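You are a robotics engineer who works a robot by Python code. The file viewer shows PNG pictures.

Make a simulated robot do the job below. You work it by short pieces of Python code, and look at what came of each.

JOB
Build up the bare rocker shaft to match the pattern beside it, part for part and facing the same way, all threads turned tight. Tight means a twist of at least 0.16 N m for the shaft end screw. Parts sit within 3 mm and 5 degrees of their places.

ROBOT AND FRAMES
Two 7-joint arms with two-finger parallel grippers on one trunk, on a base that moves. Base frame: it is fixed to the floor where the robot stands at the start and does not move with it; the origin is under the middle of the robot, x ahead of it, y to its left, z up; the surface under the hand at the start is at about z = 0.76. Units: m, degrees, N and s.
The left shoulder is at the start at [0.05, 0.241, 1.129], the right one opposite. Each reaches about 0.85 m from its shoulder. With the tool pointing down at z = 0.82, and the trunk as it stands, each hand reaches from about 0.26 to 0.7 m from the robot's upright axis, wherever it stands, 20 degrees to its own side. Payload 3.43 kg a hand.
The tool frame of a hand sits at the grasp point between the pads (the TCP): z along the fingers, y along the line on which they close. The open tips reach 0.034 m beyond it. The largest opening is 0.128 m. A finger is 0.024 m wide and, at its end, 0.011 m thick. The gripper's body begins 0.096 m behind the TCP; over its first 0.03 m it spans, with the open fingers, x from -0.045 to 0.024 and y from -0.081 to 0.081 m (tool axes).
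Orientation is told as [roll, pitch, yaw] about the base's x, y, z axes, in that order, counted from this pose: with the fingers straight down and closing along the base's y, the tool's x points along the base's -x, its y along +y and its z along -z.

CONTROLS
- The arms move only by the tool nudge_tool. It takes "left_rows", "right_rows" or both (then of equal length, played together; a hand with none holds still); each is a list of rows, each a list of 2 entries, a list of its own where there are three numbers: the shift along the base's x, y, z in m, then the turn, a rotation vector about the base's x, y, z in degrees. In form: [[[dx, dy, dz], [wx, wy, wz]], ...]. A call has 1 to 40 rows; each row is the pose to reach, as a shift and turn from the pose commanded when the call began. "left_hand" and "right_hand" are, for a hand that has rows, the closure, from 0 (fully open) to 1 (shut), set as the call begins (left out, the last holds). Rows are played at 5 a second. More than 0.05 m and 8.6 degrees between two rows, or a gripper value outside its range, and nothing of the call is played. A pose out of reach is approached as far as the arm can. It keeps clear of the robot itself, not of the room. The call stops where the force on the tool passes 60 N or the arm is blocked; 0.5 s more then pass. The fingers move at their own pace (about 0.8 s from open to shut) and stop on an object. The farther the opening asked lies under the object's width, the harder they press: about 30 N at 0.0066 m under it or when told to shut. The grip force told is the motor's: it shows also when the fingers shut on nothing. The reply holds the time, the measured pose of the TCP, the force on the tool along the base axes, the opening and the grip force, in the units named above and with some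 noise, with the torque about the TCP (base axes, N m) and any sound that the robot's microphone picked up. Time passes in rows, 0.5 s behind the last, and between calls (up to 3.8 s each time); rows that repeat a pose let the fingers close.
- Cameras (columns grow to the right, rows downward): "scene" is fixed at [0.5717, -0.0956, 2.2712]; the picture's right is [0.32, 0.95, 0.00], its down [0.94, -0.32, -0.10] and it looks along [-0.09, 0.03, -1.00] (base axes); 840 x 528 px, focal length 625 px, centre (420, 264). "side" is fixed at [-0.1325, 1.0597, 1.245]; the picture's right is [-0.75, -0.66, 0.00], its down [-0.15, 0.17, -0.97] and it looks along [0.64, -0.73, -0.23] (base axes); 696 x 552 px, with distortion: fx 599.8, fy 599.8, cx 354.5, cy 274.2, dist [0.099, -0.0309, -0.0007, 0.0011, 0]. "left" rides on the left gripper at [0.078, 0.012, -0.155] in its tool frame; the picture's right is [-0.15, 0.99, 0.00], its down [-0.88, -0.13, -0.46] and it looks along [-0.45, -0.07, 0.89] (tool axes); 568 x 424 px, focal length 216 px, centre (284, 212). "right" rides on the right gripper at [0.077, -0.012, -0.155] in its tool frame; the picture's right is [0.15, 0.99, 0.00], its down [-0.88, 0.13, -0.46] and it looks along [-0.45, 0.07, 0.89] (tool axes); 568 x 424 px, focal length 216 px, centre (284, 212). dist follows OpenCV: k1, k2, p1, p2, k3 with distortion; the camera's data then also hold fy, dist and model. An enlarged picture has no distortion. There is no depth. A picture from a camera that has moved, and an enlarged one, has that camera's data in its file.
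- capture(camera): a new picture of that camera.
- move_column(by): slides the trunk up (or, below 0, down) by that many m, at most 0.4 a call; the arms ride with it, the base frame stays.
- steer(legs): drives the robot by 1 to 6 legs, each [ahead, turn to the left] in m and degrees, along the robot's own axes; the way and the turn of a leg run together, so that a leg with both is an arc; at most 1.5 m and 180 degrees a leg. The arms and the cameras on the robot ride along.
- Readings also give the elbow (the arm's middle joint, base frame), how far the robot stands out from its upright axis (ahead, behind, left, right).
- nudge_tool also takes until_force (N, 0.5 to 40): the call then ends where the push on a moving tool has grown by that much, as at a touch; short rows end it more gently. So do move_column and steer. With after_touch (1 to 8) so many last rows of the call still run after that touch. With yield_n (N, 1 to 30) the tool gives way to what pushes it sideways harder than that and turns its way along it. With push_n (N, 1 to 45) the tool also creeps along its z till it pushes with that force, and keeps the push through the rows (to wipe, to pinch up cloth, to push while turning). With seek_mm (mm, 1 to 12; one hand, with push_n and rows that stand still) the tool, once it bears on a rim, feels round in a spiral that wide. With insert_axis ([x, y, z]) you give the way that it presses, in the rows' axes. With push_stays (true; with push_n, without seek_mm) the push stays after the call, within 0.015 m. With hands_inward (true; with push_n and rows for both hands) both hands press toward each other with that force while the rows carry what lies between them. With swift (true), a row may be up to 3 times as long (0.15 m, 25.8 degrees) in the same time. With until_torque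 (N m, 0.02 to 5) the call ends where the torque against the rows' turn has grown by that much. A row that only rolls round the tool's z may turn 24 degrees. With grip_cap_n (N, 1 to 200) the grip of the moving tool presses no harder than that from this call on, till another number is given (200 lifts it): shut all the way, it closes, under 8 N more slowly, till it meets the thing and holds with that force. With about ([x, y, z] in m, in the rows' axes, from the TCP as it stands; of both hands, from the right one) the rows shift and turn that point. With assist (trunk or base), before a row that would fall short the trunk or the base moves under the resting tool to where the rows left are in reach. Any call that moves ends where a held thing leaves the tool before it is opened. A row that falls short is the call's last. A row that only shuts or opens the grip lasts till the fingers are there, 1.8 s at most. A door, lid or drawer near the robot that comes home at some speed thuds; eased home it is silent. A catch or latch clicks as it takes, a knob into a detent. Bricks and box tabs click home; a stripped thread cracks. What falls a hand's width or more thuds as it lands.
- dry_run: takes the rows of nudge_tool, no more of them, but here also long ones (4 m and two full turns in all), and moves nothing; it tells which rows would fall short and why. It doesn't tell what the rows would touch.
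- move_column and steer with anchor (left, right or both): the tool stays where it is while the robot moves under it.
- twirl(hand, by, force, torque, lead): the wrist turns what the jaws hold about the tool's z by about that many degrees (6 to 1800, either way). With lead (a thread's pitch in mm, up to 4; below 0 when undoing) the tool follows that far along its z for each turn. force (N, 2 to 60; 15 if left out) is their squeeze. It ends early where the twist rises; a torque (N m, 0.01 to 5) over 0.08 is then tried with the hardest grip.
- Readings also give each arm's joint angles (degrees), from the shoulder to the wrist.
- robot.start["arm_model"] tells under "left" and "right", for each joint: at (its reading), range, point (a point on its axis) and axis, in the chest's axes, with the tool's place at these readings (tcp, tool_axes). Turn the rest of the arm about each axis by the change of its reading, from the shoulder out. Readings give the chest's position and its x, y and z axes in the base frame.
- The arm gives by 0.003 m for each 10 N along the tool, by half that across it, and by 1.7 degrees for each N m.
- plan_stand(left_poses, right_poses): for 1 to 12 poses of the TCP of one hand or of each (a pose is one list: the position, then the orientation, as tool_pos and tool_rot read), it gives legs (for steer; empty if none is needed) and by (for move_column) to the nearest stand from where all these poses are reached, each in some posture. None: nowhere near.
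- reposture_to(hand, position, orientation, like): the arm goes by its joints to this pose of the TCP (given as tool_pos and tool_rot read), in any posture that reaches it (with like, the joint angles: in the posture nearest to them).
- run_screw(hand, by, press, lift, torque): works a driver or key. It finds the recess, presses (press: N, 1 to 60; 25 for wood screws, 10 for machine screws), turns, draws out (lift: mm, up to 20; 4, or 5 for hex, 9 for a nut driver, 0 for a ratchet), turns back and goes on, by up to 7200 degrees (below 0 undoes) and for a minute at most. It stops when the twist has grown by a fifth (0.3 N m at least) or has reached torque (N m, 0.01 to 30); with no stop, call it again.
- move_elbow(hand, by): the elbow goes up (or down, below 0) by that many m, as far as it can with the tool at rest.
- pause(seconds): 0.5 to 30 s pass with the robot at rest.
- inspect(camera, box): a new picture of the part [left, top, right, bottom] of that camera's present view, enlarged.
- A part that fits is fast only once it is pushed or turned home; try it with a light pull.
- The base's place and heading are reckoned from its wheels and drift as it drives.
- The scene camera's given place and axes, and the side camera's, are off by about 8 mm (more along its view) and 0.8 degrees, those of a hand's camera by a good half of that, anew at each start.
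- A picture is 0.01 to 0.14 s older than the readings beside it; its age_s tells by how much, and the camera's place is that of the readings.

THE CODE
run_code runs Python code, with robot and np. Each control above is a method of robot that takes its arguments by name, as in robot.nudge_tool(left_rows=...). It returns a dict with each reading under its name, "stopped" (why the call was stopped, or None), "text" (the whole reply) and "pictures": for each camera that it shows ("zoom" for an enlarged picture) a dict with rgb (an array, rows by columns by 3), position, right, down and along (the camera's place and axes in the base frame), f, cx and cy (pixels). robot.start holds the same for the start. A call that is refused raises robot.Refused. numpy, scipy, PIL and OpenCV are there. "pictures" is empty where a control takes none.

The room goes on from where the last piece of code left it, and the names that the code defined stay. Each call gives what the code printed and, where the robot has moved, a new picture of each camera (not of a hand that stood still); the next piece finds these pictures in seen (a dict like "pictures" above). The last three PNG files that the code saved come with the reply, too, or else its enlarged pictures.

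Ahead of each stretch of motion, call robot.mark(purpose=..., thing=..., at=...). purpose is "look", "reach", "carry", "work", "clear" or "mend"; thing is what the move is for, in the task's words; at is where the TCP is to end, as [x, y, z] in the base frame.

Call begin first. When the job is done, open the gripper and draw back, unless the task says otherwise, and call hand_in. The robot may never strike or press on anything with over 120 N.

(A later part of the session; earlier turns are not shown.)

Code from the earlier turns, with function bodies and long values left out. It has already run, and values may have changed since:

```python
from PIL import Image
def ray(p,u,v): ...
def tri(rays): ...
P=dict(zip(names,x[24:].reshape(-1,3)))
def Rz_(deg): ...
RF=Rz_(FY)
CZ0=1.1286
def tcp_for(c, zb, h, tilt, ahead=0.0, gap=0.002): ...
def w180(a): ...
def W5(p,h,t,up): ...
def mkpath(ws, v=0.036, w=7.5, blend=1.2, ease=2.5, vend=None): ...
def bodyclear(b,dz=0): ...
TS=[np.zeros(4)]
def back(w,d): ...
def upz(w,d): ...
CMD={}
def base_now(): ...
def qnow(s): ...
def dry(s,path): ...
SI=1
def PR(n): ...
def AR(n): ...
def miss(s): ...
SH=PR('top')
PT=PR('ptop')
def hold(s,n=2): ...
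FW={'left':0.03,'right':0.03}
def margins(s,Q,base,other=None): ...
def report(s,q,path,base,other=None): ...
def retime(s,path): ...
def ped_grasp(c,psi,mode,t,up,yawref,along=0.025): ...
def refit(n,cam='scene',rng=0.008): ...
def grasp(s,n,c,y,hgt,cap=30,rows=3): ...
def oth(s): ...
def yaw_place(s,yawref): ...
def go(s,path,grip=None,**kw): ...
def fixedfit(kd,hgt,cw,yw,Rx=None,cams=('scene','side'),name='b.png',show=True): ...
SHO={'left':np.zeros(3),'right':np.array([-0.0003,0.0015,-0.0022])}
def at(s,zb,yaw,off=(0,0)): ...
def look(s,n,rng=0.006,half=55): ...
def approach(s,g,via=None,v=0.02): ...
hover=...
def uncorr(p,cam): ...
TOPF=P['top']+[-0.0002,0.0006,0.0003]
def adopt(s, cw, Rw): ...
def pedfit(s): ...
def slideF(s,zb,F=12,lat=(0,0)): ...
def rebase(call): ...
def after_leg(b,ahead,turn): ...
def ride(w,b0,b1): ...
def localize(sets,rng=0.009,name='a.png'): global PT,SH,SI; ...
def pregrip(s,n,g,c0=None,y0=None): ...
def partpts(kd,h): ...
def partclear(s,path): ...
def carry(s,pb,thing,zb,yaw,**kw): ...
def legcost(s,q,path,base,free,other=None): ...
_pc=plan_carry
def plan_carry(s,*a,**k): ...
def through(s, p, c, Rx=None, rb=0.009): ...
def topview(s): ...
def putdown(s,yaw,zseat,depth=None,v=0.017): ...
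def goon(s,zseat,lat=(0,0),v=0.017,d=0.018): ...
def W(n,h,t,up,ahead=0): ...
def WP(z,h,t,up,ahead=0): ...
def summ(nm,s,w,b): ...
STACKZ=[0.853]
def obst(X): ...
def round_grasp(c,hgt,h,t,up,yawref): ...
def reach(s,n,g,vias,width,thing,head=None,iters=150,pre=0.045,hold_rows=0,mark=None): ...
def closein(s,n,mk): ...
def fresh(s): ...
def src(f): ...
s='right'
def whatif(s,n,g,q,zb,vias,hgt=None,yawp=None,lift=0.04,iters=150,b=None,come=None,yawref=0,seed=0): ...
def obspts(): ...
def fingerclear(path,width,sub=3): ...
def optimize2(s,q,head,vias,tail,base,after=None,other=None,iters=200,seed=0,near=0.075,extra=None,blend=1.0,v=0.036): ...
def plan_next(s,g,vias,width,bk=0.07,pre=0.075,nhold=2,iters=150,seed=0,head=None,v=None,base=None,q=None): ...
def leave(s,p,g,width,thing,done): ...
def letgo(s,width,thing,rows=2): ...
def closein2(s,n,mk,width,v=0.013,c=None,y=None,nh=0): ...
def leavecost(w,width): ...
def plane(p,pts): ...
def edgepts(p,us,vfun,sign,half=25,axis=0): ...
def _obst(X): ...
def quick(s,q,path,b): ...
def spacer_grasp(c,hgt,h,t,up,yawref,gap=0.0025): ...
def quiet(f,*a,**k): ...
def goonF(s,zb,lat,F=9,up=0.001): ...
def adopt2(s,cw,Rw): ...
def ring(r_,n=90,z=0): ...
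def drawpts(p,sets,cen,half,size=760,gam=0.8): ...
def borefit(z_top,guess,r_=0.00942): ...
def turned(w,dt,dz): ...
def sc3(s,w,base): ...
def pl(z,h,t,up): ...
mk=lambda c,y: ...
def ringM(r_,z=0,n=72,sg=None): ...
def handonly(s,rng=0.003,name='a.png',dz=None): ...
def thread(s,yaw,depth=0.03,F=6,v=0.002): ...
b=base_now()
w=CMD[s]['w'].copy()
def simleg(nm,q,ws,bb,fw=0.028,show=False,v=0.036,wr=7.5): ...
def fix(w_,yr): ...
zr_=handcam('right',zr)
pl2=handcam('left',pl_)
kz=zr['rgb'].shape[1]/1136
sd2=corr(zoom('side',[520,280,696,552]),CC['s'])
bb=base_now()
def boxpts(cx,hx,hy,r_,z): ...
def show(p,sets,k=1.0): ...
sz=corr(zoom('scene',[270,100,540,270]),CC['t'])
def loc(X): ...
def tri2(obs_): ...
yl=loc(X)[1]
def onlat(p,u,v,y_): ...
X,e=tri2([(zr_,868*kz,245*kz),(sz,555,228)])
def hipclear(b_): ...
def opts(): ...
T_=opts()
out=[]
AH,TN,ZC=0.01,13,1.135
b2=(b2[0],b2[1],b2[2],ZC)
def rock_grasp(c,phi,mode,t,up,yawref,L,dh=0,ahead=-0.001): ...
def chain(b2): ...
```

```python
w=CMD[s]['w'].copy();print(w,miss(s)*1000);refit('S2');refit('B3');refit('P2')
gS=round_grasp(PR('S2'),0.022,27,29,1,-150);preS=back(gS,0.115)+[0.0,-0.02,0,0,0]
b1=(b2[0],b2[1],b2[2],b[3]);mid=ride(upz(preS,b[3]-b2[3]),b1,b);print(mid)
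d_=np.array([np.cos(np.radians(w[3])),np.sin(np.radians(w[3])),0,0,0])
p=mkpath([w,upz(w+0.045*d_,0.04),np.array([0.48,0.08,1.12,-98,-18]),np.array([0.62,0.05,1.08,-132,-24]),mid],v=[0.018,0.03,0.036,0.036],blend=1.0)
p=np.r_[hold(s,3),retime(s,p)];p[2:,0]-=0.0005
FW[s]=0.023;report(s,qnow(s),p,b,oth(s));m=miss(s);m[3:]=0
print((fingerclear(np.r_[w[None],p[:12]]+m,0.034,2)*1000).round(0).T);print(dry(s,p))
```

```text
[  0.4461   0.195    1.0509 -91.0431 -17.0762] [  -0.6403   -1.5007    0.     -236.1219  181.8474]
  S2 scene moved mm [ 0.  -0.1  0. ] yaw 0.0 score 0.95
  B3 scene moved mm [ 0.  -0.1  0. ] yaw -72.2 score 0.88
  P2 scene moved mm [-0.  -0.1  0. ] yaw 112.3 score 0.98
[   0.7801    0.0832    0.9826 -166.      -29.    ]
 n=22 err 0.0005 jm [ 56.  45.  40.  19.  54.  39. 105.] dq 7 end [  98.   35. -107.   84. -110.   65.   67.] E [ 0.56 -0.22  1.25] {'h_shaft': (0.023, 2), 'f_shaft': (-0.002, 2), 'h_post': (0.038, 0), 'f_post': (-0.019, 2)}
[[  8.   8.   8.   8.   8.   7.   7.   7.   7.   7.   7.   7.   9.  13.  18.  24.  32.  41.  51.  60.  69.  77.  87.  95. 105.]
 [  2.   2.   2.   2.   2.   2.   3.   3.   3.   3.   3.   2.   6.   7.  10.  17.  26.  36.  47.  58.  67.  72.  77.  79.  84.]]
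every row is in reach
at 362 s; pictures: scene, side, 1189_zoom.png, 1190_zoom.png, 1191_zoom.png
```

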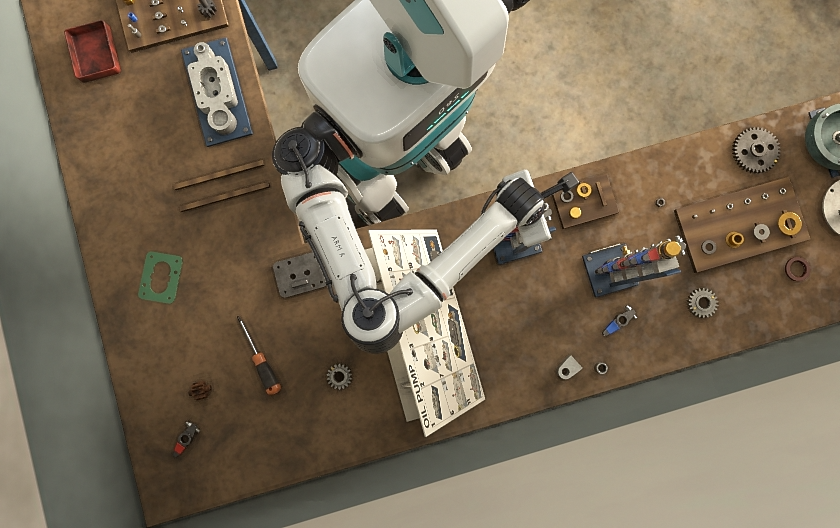

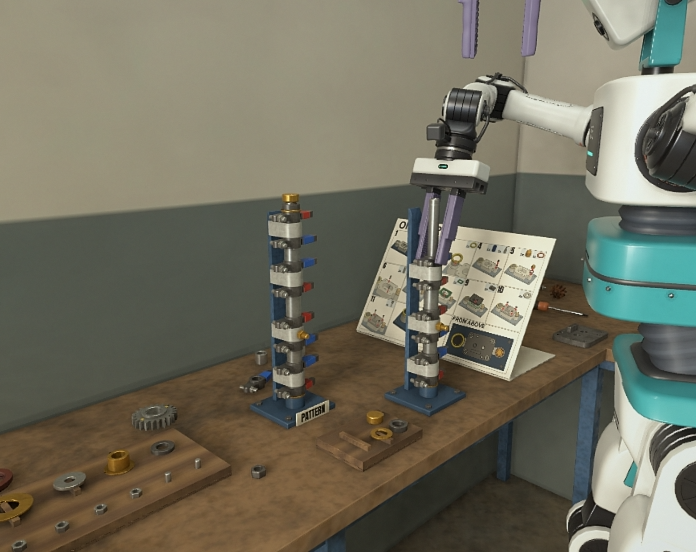

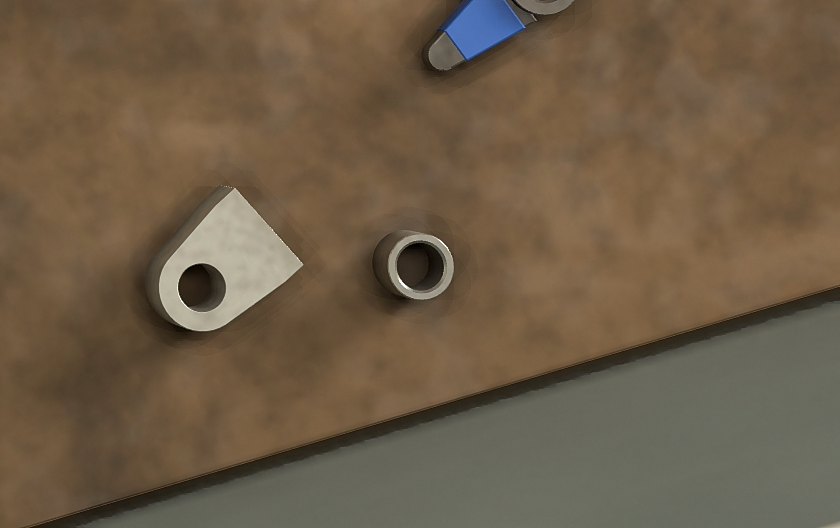

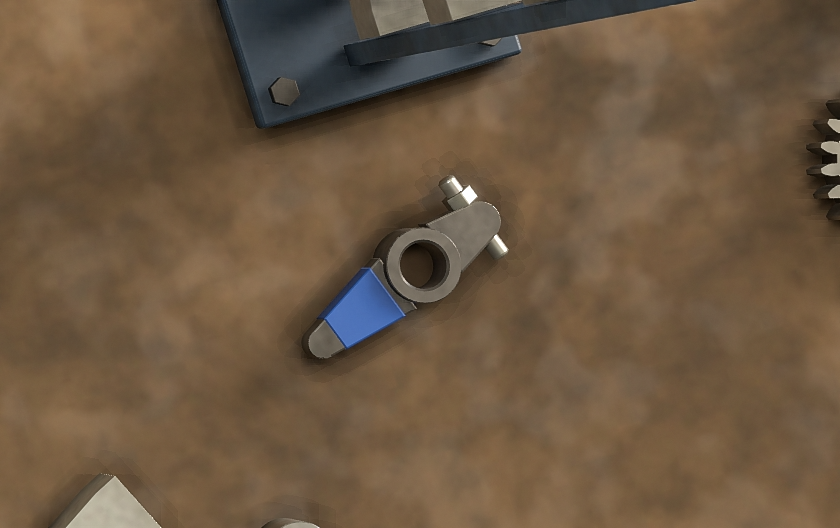

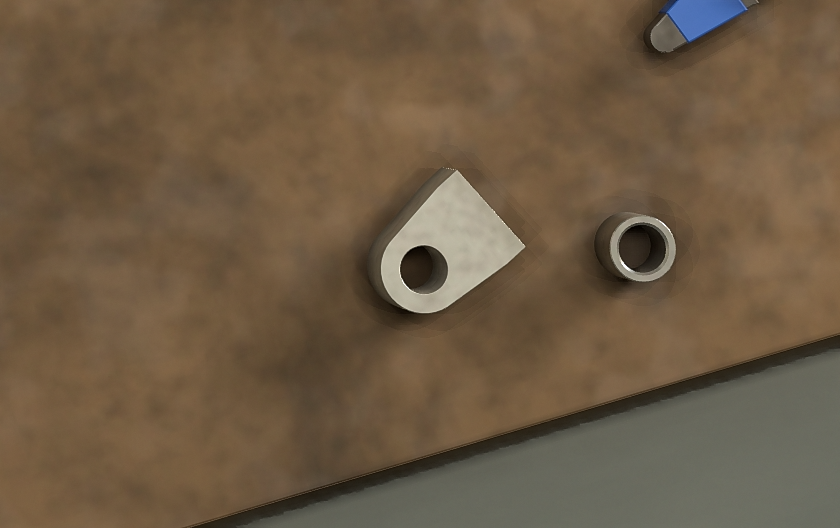

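```python
print(s, CMD[s], base_now())
print(np.round(p[[0,1,2,3,4,-1]],4), len(p))
print(gS)
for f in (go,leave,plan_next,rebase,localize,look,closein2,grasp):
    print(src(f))
```

```text
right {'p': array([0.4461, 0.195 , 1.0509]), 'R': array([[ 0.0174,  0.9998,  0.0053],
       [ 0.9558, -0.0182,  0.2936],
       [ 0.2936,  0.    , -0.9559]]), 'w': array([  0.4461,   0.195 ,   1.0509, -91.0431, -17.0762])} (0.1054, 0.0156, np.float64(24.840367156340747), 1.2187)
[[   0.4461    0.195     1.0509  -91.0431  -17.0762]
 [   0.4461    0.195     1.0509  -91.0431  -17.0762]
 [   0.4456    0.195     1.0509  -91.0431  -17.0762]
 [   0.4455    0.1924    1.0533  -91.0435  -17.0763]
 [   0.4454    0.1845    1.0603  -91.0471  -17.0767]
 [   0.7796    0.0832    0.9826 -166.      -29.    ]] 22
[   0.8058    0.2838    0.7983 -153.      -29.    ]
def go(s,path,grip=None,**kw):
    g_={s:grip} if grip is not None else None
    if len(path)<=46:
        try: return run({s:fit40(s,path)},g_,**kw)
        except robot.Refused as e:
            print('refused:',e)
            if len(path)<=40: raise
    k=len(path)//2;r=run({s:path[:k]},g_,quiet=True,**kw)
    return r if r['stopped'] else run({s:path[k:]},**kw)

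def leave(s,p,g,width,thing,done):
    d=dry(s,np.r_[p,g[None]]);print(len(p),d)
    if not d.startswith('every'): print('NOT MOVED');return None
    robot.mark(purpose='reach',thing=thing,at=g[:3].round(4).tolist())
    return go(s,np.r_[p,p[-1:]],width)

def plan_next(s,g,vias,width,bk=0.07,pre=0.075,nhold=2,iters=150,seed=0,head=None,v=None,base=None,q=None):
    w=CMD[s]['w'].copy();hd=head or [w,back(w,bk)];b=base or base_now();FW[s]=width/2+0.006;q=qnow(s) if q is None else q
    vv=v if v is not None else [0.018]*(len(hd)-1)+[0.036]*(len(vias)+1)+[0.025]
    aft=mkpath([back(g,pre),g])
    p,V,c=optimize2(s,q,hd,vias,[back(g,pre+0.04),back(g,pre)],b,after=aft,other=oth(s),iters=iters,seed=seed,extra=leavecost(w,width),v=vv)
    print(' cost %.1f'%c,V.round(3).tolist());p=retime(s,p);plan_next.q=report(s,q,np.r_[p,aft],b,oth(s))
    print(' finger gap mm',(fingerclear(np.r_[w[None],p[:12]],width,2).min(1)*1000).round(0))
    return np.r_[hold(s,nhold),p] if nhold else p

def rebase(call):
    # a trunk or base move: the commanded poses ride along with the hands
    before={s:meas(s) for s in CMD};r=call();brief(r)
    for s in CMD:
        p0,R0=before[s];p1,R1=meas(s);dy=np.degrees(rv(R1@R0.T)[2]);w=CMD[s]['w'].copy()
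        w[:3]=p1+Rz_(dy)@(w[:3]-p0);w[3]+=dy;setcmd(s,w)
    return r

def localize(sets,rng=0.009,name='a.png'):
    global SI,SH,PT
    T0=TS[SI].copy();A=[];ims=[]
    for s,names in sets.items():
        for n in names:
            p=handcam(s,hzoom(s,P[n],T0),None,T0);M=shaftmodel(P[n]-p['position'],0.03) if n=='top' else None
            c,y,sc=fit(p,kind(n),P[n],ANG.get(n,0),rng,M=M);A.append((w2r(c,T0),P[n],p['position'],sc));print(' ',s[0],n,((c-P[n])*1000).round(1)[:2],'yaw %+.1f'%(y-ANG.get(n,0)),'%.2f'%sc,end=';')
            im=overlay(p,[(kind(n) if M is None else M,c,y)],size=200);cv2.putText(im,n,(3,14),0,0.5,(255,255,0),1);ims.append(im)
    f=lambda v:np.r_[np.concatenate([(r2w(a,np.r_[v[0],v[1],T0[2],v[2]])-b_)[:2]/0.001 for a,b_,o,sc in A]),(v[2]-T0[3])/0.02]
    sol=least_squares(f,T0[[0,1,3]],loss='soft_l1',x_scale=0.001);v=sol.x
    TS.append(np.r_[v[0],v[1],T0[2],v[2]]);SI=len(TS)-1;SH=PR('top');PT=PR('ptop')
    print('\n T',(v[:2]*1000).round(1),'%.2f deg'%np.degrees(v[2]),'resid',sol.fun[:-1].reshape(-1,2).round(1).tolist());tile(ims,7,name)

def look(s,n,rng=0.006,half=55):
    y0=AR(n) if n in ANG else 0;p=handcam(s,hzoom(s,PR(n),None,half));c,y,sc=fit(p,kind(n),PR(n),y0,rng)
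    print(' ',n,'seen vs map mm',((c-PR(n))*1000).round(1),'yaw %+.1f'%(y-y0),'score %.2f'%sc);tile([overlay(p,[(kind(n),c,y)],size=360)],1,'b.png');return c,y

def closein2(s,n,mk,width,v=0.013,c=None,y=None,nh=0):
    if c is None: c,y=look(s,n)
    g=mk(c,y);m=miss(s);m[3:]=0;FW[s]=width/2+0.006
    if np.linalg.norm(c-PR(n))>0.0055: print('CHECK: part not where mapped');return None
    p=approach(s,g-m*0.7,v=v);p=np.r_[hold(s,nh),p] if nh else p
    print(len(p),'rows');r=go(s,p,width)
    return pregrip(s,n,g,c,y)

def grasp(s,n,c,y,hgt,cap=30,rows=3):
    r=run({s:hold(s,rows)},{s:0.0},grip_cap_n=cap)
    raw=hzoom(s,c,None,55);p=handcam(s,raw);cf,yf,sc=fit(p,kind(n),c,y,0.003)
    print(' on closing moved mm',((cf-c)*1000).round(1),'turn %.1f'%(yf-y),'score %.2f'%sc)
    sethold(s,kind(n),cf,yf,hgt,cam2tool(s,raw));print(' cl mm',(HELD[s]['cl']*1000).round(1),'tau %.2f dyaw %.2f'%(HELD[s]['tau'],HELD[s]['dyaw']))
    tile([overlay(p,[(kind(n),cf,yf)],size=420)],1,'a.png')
at 362 s; pictures: none, as the robot has not moved
```

```python
print(dry(s,p))
print((fingerclear(np.r_[CMD[s]['w'][None],p[:12]],0.034,2).min(1)*1000).round(0))
print(np.round(p,3))
print(hipclear((0.114,0.021,37.8,1.135)))
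```

```text
every row is in reach
[ 1.  1.  1.  1.  1.  2.  2.  2.  2.  2.  2.  2.  4.  7.  8. 15. 24. 35. 45. 56. 66. 70. 75. 78. 82.]
[[   0.446    0.195    1.051  -91.043  -17.076]
 [   0.446    0.195    1.051  -91.043  -17.076]
 [   0.446    0.195    1.051  -91.043  -17.076]
 [   0.446    0.192    1.053  -91.043  -17.076]
 [   0.445    0.184    1.06   -91.047  -17.077]
 [   0.445    0.172    1.071  -91.096  -17.083]
 [   0.447    0.157    1.083  -91.422  -17.127]
 [   0.452    0.139    1.094  -92.478  -17.267]
 [   0.462    0.118    1.104  -94.495  -17.544]
 [   0.476    0.097    1.111  -97.588  -18.006]
 [   0.497    0.081    1.112 -102.287  -18.78 ]
 [   0.523    0.072    1.107 -108.565  -19.868]
 [   0.552    0.065    1.099 -115.568  -21.1  ]
 [   0.581    0.059    1.09  -122.68   -22.346]
 [   0.611    0.055    1.08  -129.636  -23.531]
 [   0.64     0.056    1.066 -136.271  -24.596]
 [   0.67     0.061    1.049 -142.634  -25.559]
 [   0.699    0.067    1.032 -148.894  -26.484]
 [   0.728    0.073    1.014 -155.138  -27.403]
 [   0.756    0.078    0.997 -161.056  -28.273]
 [   0.774    0.082    0.986 -164.776  -28.82 ]
 [   0.78     0.083    0.983 -166.     -29.   ]]
0.027435235787958756
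at 362 s; pictures: scene, side
```

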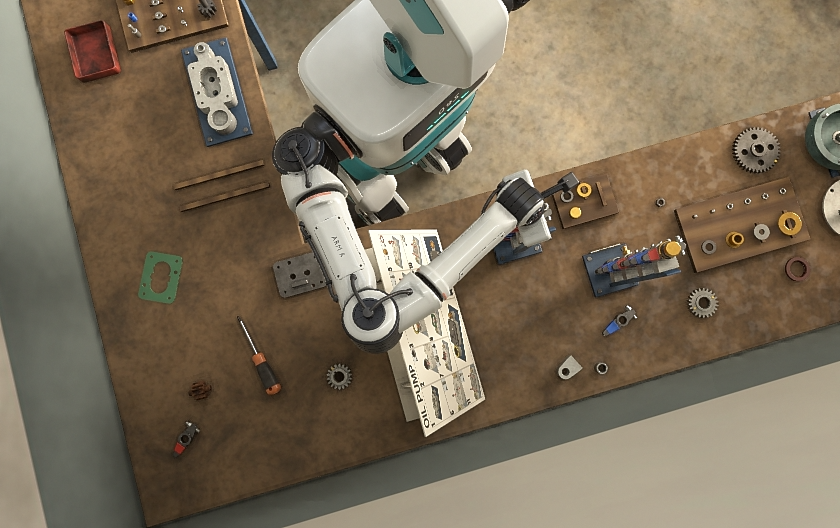

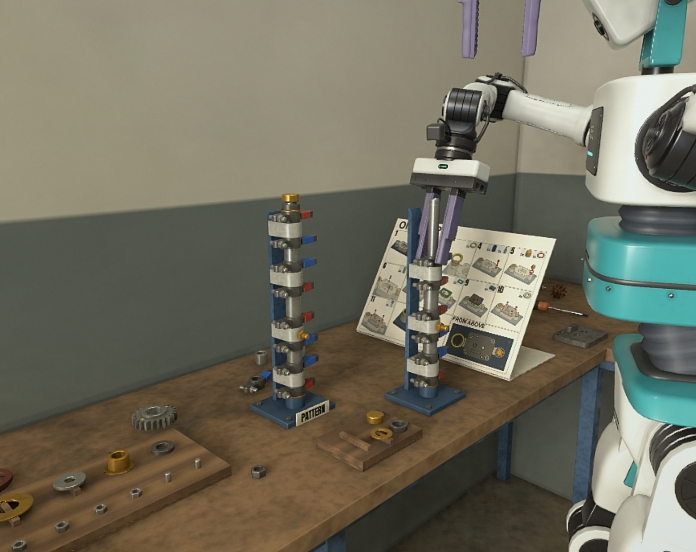

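```python
robot.mark(purpose='clear',thing='blue rocker arm (slot 12)',at=p[-1][:3].round(4).tolist())
r=go(s,np.r_[p,p[-1:]],0.034)
print(r['stopped'])
print(fixedfit('B',0.018,np.r_[TOPF[:2],1.030],-93))
```

```text
t 367.2 stopped: None base [0.1063, 0.0166, 24.8] chest [0.1052, 0.0157, 1.2189]
  right [0.7786, 0.0818, 0.9797] [0.5, 29.0, -166.0] F [-0.4, -0.3, -0.1] M [0.02, -0.02, 0.03] w 0.0345 0.1 q [96.6, 34.9, -106.1, 84.1, -110.6, 65.5, 67.4] E [0.5589, -0.2188, 1.2424]
  extra {"right joints allow a turn about the tool's z of": [110.0, -240.0], 'stops so far': '1, the hardest at 95 N'}
   right miss mm [-2.2 -0.5 -1.8] deg [-0.43 -0.1  -0.31]
None
 fixed cams: shift mm [ 0.2 -0.2 -0.2] yaw -92.5 score 0.39  part - shaft top mm [ -0.    0.4 -98.4]
(array([0.4467, 0.1956, 1.0298]), np.float64(-92.46755555321378), [array([[[204, 187, 159],
        [203, 185, 158],
        [202, 185, 158],
        ...,
        [146, 123, 100],
        [146, 122,  98],
        [146, 123,  97]],

       [[203, 186, 159],
        [202, 185, 159],
        [202, 186, 159],
        ...,
        [147, 124,  99],
        [147, 123, 100],
        [146, 123,  99]],

       [[202, 186, 159],
        [202, 186, 159],
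        [202, 186, 159],
        ...,
        [148, 124,  98],
        [148, 124,  99],
        [147, 123,  98]],

       ...,

       [[ 74,  83,  89],
        [ 74,  82,  88],
        [ 74,  83,  89],
        ...,
        [163, 137, 109],
        [163, 137, 109],
        [163, 137, 110]],

       [[ 74,  82,  89],
        [ 75,  83,  89],
        [ 75,  84,  90],
        ...,
        [162, 137, 108],
        [161, 137, 108],
        [162, 136, 109]],

       [[ 74,  82,  90],
        [ 74,  83,  90],
        [ 75,  84,  90],
        ...,
        [162, 137, 108],
        [160, 137, 108],
        [161, 136, 109]]], shape=(400, 400, 3), dtype=uint8), array([[[ 92, 119, 137],
        [ 97, 123, 140],
        [101, 124, 141],
        ...,
        [242, 243, 225],
        [243, 242, 225],
        [243, 242, 225]],

       [[ 91, 118, 137],
        [ 97, 123, 140],
        [101, 124, 141],
        ...,
        [242, 242, 225],
        [243, 242, 225],
        [242, 242, 226]],

       [[ 90, 117, 136],
        [ 96, 122, 140],
        [101, 124, 143],
        ...,
        [243, 242, 226],
        [242, 242, 226],
        [242, 242, 226]],

       ...,

       [[ 80,  94, 103],
        [ 78,  93, 102],
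        [ 77,  92, 101],
        ...,
        [220, 219, 205],
        [219, 218, 204],
        [216, 215, 202]],

       [[ 79,  93, 102],
        [ 78,  93, 103],
        [ 76,  91, 101],
        ...,
        [220, 219, 206],
        [219, 218, 205],
        [219, 218, 205]],

       [[ 79,  93, 102],
        [ 78,  92, 102],
        [ 77,  91, 101],
        ...,
        [218, 218, 204],
        [219, 218, 204],
        [219, 218, 204]]], shape=(400, 400, 3), dtype=uint8)])
at 367 s; pictures: scene, right, side, b.png
```

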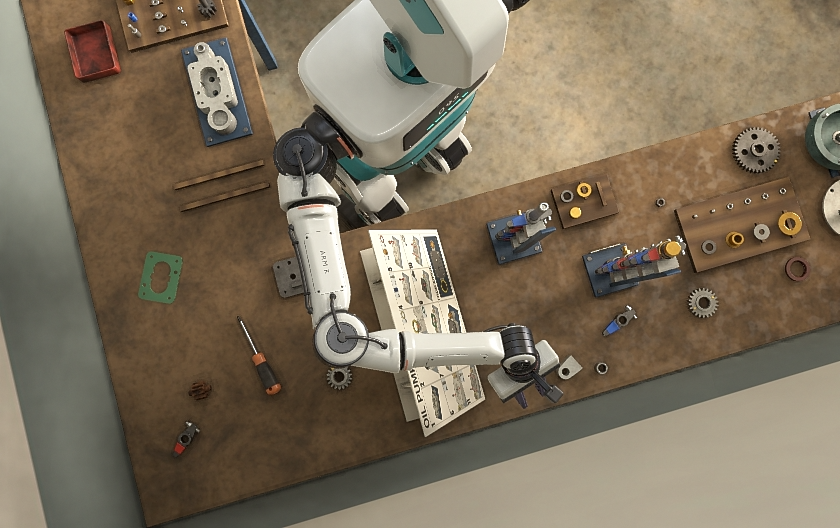

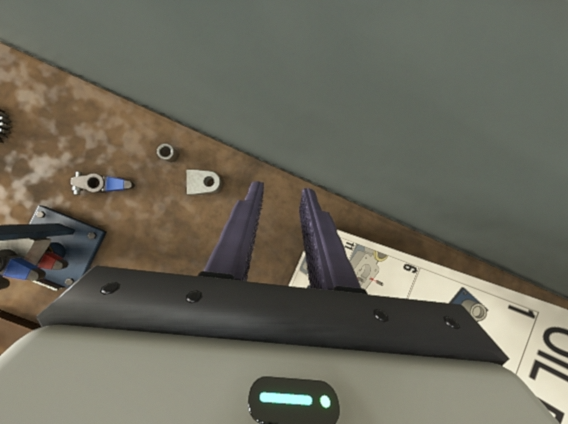

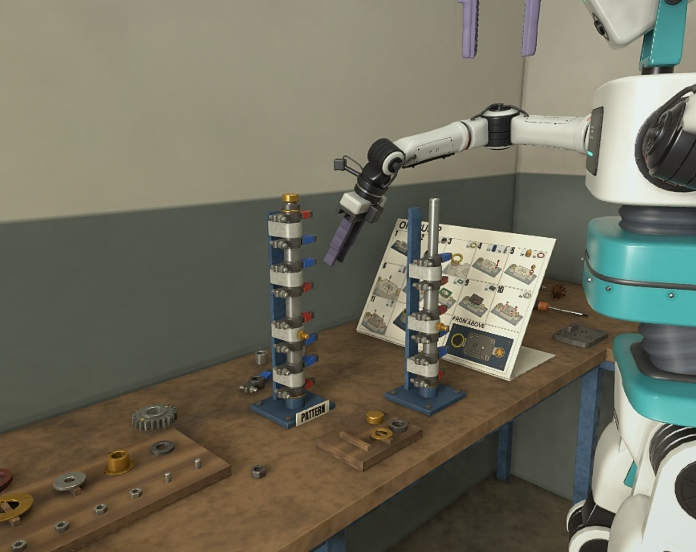

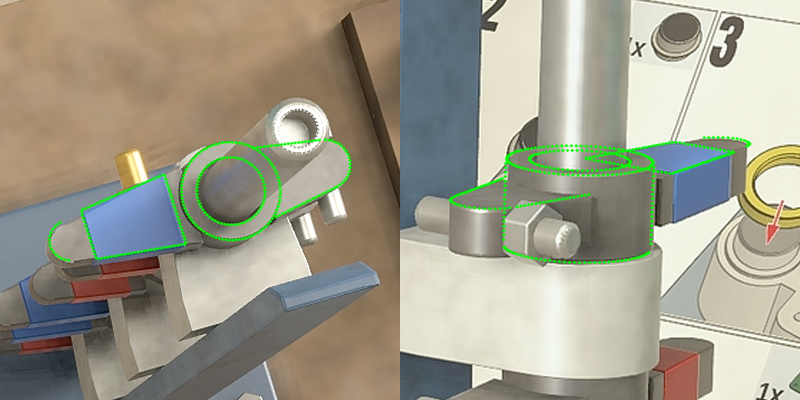

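```python
robot.mark(purpose='reach',thing='short spacer',at=gS[:3].round(4).tolist())
r=rebase(lambda: robot.steer(legs=[[0.01,13]]))
if not r['stopped']:
    r=rebase(lambda: robot.move_column(by=round(1.135-base_now()[3],3)))
print(base_now(),CMD[s]['w'])
```

```text
t 368.9 stopped: None base [0.1141, 0.0235, 37.9] chest [0.1135, 0.0195, 1.2179]
  left [0.0338, 0.55, 1.3371] [-0.2, 15.0, 129.8] F [0.4, -0.4, 0.0] M [0.0, -0.02, 0.0] w 0.0385 0.1 q [18.4, 134.6, -2.7, 78.9, -32.7, 115.2, -92.1] E [-0.1684, 0.3859, 1.4299]
  right [0.7551, 0.2397, 0.9797] [0.5, 29.0, -152.7] F [0.0, -0.2, -0.6] M [0.02, 0.0, -0.02] w 0.0345 0.0 q [96.6, 35.0, -106.0, 84.2, -110.7, 65.5, 67.5] E [0.6101, -0.104, 1.2444]
  extra {'stops so far': '1, the hardest at 95 N'}
t 370.5 stopped: None base [0.1141, 0.0235, 37.9] chest [0.1143, 0.0204, 1.1364]
  left [0.035, 0.5503, 1.2548] [-0.2, 14.9, 129.8] F [-0.6, -0.3, 0.4] M [0.03, 0.01, 0.01] w 0.0385 0.0 q [18.5, 134.7, -2.6, 78.9, -32.7, 115.3, -92.1] E [-0.1719, 0.3855, 1.3499]
  right [0.7538, 0.2399, 0.8967] [0.4, 29.1, -152.7] F [-1.2, 0.5, 0.4] M [-0.02, 0.0, 0.01] w 0.0345 0.0 q [96.9, 34.9, -106.3, 84.3, -110.5, 65.4, 67.6] E [0.6109, -0.1017, 1.1612]
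  extra {'stops so far': '1, the hardest at 95 N'}
(0.1143, 0.0204, np.float64(38.112173637094905), 1.1364) [   0.7561    0.2403    0.9003 -152.7356  -29.    ]
at 370 s; pictures: scene, right, left, side
```

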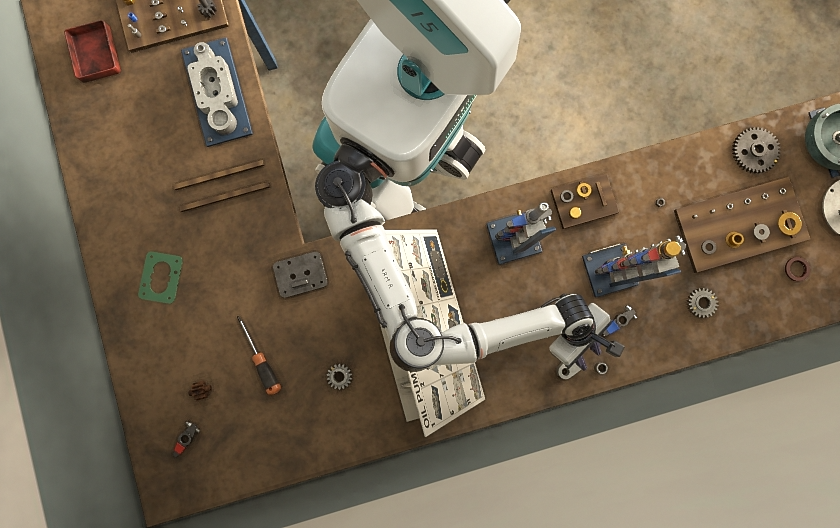

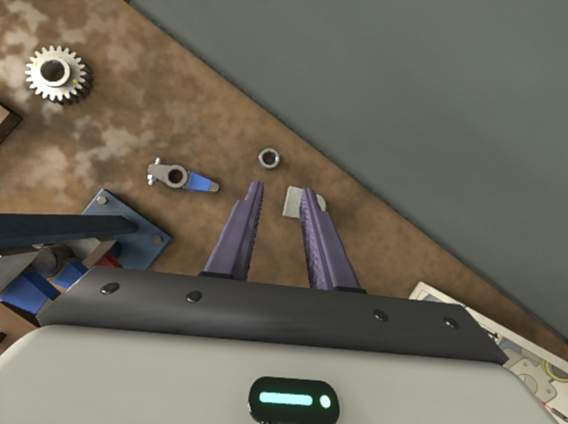

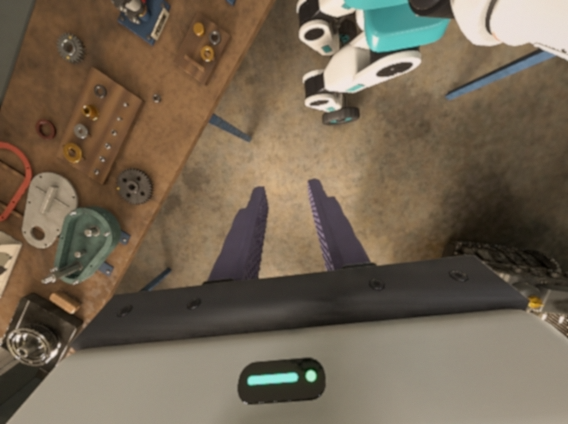

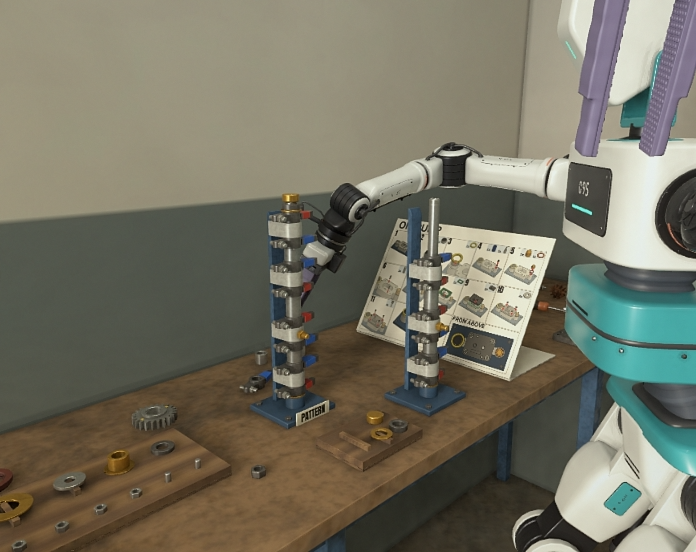

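```python
print(TS[SI], list(P.keys()))
localize({'right':['S2','B3']})
print(PR('S2'),PR('B3'),AR('B3'),PR('P2'),AR('P2'),SH,PT)
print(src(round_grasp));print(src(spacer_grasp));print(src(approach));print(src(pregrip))
```

```text
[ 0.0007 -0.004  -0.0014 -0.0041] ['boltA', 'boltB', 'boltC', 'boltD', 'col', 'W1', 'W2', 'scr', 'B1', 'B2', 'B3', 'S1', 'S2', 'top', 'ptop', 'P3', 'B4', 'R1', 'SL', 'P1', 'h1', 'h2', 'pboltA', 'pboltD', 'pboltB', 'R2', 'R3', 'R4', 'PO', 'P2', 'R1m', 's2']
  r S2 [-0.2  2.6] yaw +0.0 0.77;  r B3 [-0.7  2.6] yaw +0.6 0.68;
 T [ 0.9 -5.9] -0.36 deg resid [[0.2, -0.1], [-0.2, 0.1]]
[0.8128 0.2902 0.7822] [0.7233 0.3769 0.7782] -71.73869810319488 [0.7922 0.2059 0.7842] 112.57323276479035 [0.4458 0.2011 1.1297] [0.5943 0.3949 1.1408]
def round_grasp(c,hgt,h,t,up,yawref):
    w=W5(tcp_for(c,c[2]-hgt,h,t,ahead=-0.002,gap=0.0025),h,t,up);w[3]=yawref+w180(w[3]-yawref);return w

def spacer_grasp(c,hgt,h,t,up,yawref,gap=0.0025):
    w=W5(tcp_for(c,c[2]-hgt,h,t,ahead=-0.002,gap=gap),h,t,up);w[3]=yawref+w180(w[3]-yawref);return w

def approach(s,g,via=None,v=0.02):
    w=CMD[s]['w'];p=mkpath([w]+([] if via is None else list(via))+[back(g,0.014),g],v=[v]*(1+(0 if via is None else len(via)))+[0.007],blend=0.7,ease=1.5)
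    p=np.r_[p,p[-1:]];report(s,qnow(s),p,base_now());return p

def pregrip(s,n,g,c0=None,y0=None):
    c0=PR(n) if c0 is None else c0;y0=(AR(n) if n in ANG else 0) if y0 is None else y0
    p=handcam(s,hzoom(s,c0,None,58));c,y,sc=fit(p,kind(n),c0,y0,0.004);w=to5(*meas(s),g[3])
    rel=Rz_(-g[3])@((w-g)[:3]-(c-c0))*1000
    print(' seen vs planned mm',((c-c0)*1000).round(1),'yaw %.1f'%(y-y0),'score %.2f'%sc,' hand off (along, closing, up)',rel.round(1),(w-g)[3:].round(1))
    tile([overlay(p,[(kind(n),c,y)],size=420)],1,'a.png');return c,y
at 370 s; pictures: a.png
```

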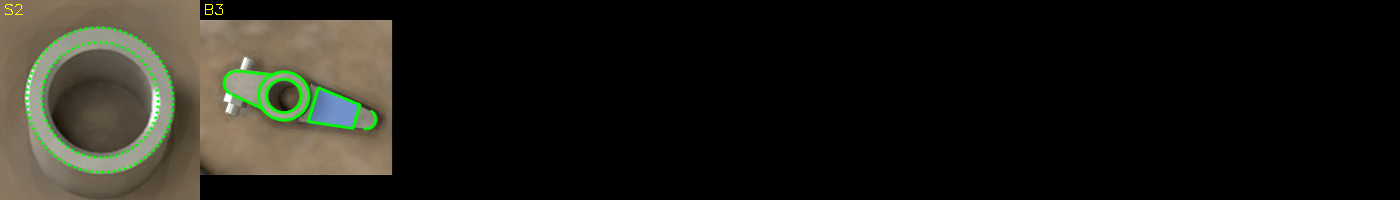

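```python
mk=lambda c,y: round_grasp(c,0.022,27,29,1,-150)
c,y=look(s,'S2')
g=mk(c,y);FW[s]=0.044/2+0.006
pp=approach(s,g,via=[back(g,0.06)],v=0.018);print(np.round(pp,3));print(dry(s,pp))
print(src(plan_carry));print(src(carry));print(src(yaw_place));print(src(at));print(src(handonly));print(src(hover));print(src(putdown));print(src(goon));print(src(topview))
```

```text
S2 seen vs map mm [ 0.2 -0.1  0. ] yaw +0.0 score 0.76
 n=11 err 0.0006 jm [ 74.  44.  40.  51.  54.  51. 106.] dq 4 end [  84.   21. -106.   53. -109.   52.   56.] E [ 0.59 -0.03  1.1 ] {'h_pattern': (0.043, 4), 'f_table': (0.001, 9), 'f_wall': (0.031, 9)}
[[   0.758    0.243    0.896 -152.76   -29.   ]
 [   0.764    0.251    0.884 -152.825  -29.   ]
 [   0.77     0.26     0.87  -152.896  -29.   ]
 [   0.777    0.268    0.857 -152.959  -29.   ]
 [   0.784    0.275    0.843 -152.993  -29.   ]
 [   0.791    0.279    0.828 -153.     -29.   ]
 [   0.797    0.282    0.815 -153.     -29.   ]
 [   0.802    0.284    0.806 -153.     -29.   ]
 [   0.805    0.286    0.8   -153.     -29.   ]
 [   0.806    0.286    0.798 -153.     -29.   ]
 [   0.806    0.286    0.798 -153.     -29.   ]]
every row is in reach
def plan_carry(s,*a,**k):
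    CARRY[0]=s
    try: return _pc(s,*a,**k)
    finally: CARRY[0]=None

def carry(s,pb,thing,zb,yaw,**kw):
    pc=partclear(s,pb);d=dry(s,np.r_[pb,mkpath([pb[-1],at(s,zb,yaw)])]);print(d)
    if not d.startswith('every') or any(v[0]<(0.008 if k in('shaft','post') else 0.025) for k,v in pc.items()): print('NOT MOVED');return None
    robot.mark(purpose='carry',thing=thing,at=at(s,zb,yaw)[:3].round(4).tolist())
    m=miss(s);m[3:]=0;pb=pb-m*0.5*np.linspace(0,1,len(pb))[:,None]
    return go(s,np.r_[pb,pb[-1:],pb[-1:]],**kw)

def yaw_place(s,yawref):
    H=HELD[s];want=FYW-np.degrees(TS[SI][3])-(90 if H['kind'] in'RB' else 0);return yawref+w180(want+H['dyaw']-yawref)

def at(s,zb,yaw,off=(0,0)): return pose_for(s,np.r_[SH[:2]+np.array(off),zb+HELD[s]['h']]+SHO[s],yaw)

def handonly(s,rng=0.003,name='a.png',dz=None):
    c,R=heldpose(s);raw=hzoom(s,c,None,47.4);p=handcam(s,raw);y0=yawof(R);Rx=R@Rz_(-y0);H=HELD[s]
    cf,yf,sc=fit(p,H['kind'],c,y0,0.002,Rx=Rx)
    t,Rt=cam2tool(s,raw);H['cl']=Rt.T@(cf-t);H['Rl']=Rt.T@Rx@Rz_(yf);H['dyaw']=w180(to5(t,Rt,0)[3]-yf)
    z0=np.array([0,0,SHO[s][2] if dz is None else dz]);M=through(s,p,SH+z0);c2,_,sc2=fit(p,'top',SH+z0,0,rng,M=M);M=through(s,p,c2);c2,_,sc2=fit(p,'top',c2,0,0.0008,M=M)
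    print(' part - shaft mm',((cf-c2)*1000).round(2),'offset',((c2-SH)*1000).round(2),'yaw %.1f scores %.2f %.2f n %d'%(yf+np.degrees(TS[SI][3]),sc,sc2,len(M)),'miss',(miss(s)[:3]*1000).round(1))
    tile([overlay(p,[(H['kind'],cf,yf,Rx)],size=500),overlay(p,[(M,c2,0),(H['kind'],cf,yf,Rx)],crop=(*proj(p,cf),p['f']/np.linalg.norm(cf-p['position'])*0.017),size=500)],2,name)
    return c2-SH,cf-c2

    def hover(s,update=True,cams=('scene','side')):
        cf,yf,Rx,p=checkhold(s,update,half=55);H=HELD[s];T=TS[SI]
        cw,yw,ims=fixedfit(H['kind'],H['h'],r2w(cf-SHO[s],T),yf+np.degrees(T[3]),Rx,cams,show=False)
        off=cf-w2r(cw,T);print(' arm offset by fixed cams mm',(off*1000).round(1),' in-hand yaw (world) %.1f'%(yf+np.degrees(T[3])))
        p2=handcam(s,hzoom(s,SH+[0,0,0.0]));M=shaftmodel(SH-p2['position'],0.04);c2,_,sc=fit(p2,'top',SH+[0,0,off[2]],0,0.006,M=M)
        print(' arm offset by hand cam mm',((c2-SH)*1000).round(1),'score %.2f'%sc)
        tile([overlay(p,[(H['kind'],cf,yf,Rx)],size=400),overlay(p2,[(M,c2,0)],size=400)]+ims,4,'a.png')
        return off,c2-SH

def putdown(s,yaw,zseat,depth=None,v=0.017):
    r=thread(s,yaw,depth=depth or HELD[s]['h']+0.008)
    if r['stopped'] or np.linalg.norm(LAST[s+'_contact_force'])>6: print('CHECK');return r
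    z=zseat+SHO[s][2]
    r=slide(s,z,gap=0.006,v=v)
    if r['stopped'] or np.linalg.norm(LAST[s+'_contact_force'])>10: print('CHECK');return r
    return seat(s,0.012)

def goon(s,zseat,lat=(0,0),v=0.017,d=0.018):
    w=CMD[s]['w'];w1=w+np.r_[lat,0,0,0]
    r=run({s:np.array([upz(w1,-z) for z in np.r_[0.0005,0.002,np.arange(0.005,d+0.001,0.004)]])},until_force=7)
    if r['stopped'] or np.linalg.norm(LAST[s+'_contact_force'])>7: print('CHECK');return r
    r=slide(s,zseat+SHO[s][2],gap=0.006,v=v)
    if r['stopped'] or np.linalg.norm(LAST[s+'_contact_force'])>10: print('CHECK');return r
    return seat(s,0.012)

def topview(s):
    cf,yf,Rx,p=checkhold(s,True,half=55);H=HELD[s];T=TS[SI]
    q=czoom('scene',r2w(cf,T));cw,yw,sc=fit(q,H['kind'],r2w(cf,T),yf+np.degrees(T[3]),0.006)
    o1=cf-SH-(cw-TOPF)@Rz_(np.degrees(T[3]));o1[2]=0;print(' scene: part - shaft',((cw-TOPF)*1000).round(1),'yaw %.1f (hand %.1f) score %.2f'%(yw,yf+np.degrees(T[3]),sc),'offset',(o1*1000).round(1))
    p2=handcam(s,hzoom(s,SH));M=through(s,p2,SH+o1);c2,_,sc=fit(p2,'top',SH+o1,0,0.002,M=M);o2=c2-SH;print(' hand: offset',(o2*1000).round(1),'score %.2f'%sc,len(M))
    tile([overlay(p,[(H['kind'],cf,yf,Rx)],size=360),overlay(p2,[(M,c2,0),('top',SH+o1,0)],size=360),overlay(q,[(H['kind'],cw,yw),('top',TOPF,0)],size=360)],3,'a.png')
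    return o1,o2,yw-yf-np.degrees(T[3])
at 370 s; pictures: scene, side, b.png
```

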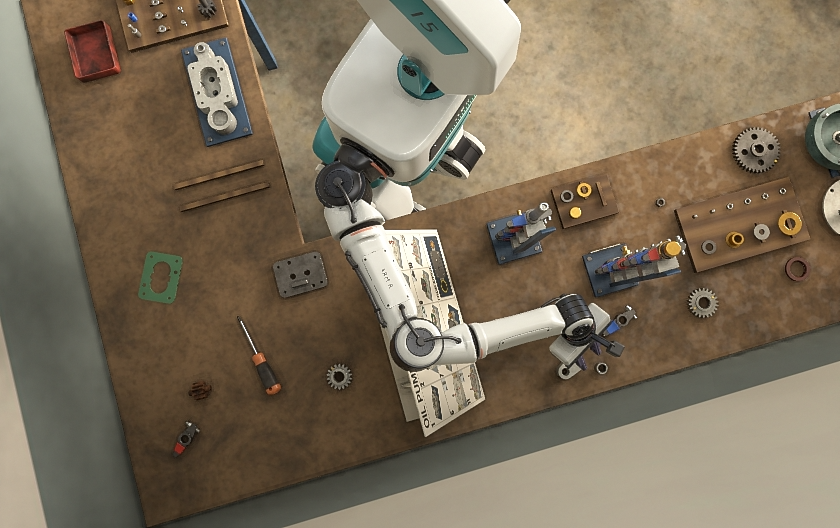

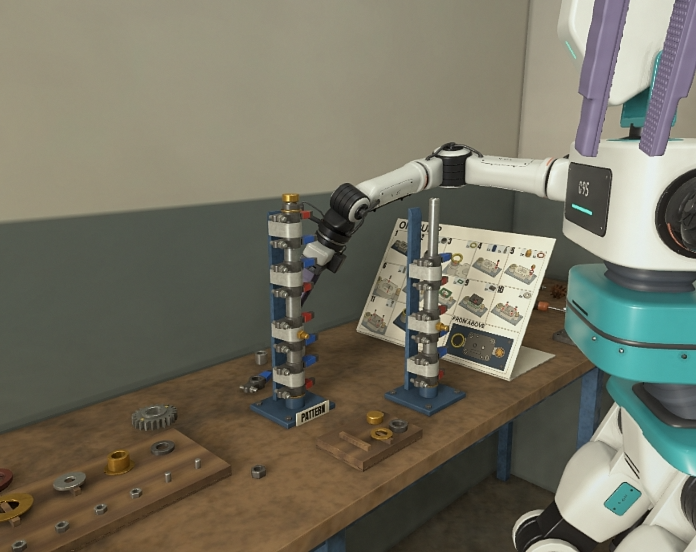

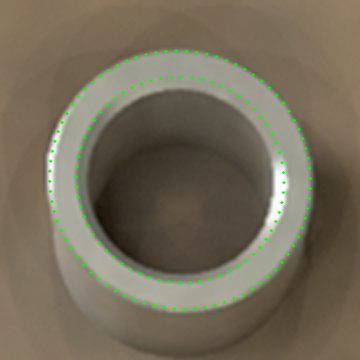

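```python
print(miss(s))
res=closein2(s,'S2',mk,0.044,v=0.016,c=c,y=y)
if res: c,y=res
```

```text
[-0.002  -0.001  -0.0018 -0.3118  0.0146]
 n=12 err 0.0005 jm [ 74.  43.  40.  51.  53.  51. 106.] dq 4 end [  84.   20. -106.   53. -108.   52.   55.] E [ 0.59 -0.03  1.1 ] {'f_table': (0.003, 10), 'f_wall': (0.029, 10)}
12 rows
t 372.9 stopped: None base [0.1141, 0.0236, 37.9] chest [0.1144, 0.0205, 1.1364]
  right [0.8029, 0.287, 0.797] [0.6, 29.0, -152.9] F [-0.7, 0.9, -0.7] M [-0.01, -0.02, -0.03] w 0.0446 0.1 q [83.2, 20.3, -105.6, 53.4, -109.7, 53.2, 56.0] E [0.5921, -0.0278, 1.0955]
  extra {"right joints allow a turn about the tool's z of": [120.0, -230.0], 'stops so far': '1, the hardest at 95 N'}
   right miss mm [-3.2 -0.  -2.4] deg [-0.39 -0.15 -0.03]
 seen vs planned mm [-0.2 -0.3  0. ] yaw 0.0 score 0.89  hand off (along, closing, up) [ 1.  -1.6 -1.2] [-0.  0.]
at 373 s; pictures: scene, right, side, a.png
```

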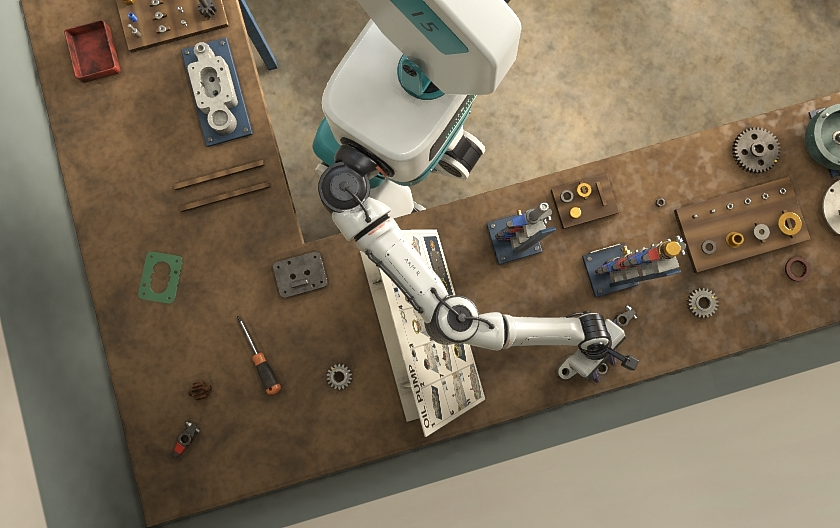

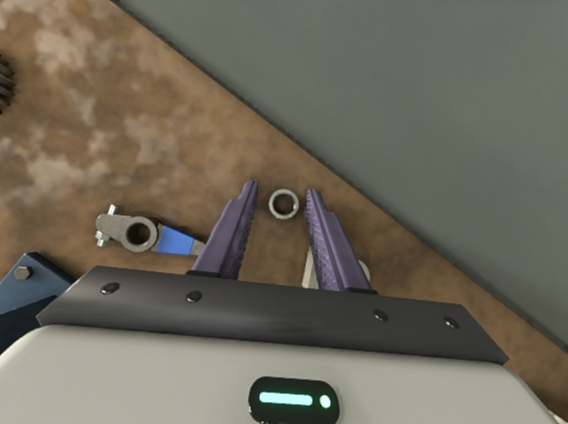

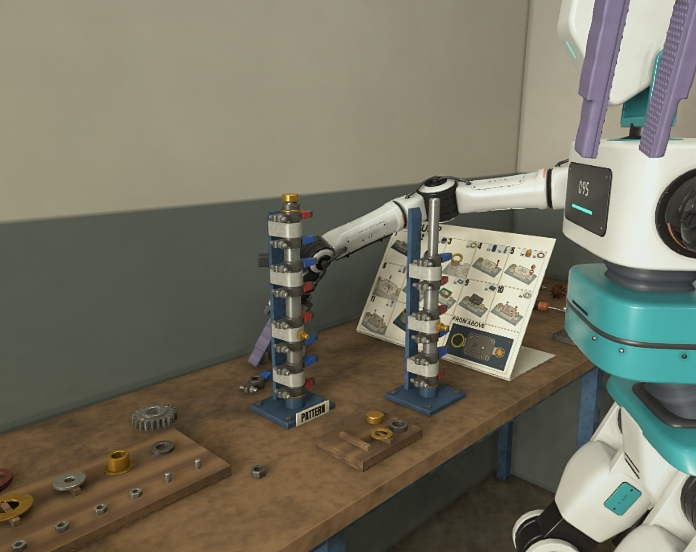

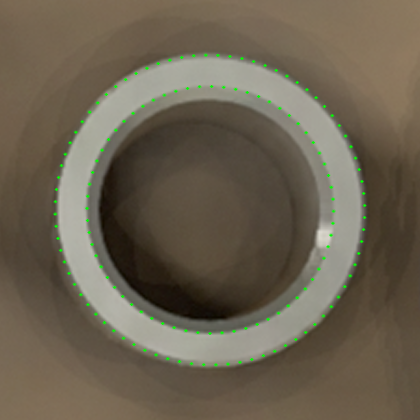

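```python
grasp(s,'S2',c,y,0.022,cap=200)
print(SHO, STACKZ)
yaw=-160
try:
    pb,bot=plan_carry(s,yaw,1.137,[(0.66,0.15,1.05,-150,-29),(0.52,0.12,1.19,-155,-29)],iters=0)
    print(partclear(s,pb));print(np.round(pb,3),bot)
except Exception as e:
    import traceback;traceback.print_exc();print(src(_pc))
```

```text
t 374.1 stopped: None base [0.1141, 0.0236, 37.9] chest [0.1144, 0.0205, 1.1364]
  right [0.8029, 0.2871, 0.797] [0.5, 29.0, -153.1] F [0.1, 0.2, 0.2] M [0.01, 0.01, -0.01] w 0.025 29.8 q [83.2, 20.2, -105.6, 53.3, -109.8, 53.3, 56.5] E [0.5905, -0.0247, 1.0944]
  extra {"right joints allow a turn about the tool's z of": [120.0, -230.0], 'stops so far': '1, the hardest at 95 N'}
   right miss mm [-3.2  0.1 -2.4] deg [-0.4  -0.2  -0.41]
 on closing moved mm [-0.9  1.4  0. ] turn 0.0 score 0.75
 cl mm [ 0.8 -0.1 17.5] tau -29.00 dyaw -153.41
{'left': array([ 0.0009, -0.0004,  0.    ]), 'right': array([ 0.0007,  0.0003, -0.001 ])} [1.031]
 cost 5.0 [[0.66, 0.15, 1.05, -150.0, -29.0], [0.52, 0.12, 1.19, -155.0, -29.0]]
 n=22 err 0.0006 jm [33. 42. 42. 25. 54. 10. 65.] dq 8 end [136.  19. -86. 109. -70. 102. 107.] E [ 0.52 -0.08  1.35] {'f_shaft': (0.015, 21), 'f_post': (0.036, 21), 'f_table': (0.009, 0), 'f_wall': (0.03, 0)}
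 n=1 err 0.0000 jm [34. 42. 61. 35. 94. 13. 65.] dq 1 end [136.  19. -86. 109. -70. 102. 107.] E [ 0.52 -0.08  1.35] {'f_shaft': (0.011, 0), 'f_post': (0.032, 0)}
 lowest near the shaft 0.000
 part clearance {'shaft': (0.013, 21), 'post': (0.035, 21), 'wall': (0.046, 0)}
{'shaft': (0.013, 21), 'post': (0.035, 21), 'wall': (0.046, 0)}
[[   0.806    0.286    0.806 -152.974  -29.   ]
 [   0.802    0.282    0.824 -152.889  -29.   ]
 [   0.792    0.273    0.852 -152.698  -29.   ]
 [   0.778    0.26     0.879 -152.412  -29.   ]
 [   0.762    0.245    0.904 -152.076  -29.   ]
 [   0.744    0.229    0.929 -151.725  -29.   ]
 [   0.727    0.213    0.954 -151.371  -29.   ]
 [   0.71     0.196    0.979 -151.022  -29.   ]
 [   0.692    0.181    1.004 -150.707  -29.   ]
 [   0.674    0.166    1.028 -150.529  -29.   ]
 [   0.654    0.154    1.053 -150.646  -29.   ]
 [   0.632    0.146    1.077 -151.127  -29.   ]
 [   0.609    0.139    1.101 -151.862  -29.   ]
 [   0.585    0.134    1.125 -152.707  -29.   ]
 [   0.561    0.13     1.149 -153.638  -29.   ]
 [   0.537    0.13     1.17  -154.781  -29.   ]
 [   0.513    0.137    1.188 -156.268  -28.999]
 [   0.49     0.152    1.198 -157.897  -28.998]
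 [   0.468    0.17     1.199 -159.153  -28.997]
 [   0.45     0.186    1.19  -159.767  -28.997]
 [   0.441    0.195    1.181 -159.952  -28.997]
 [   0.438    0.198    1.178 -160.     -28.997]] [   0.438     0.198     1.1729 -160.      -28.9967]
at 374 s; pictures: scene, right, side, a.png
```

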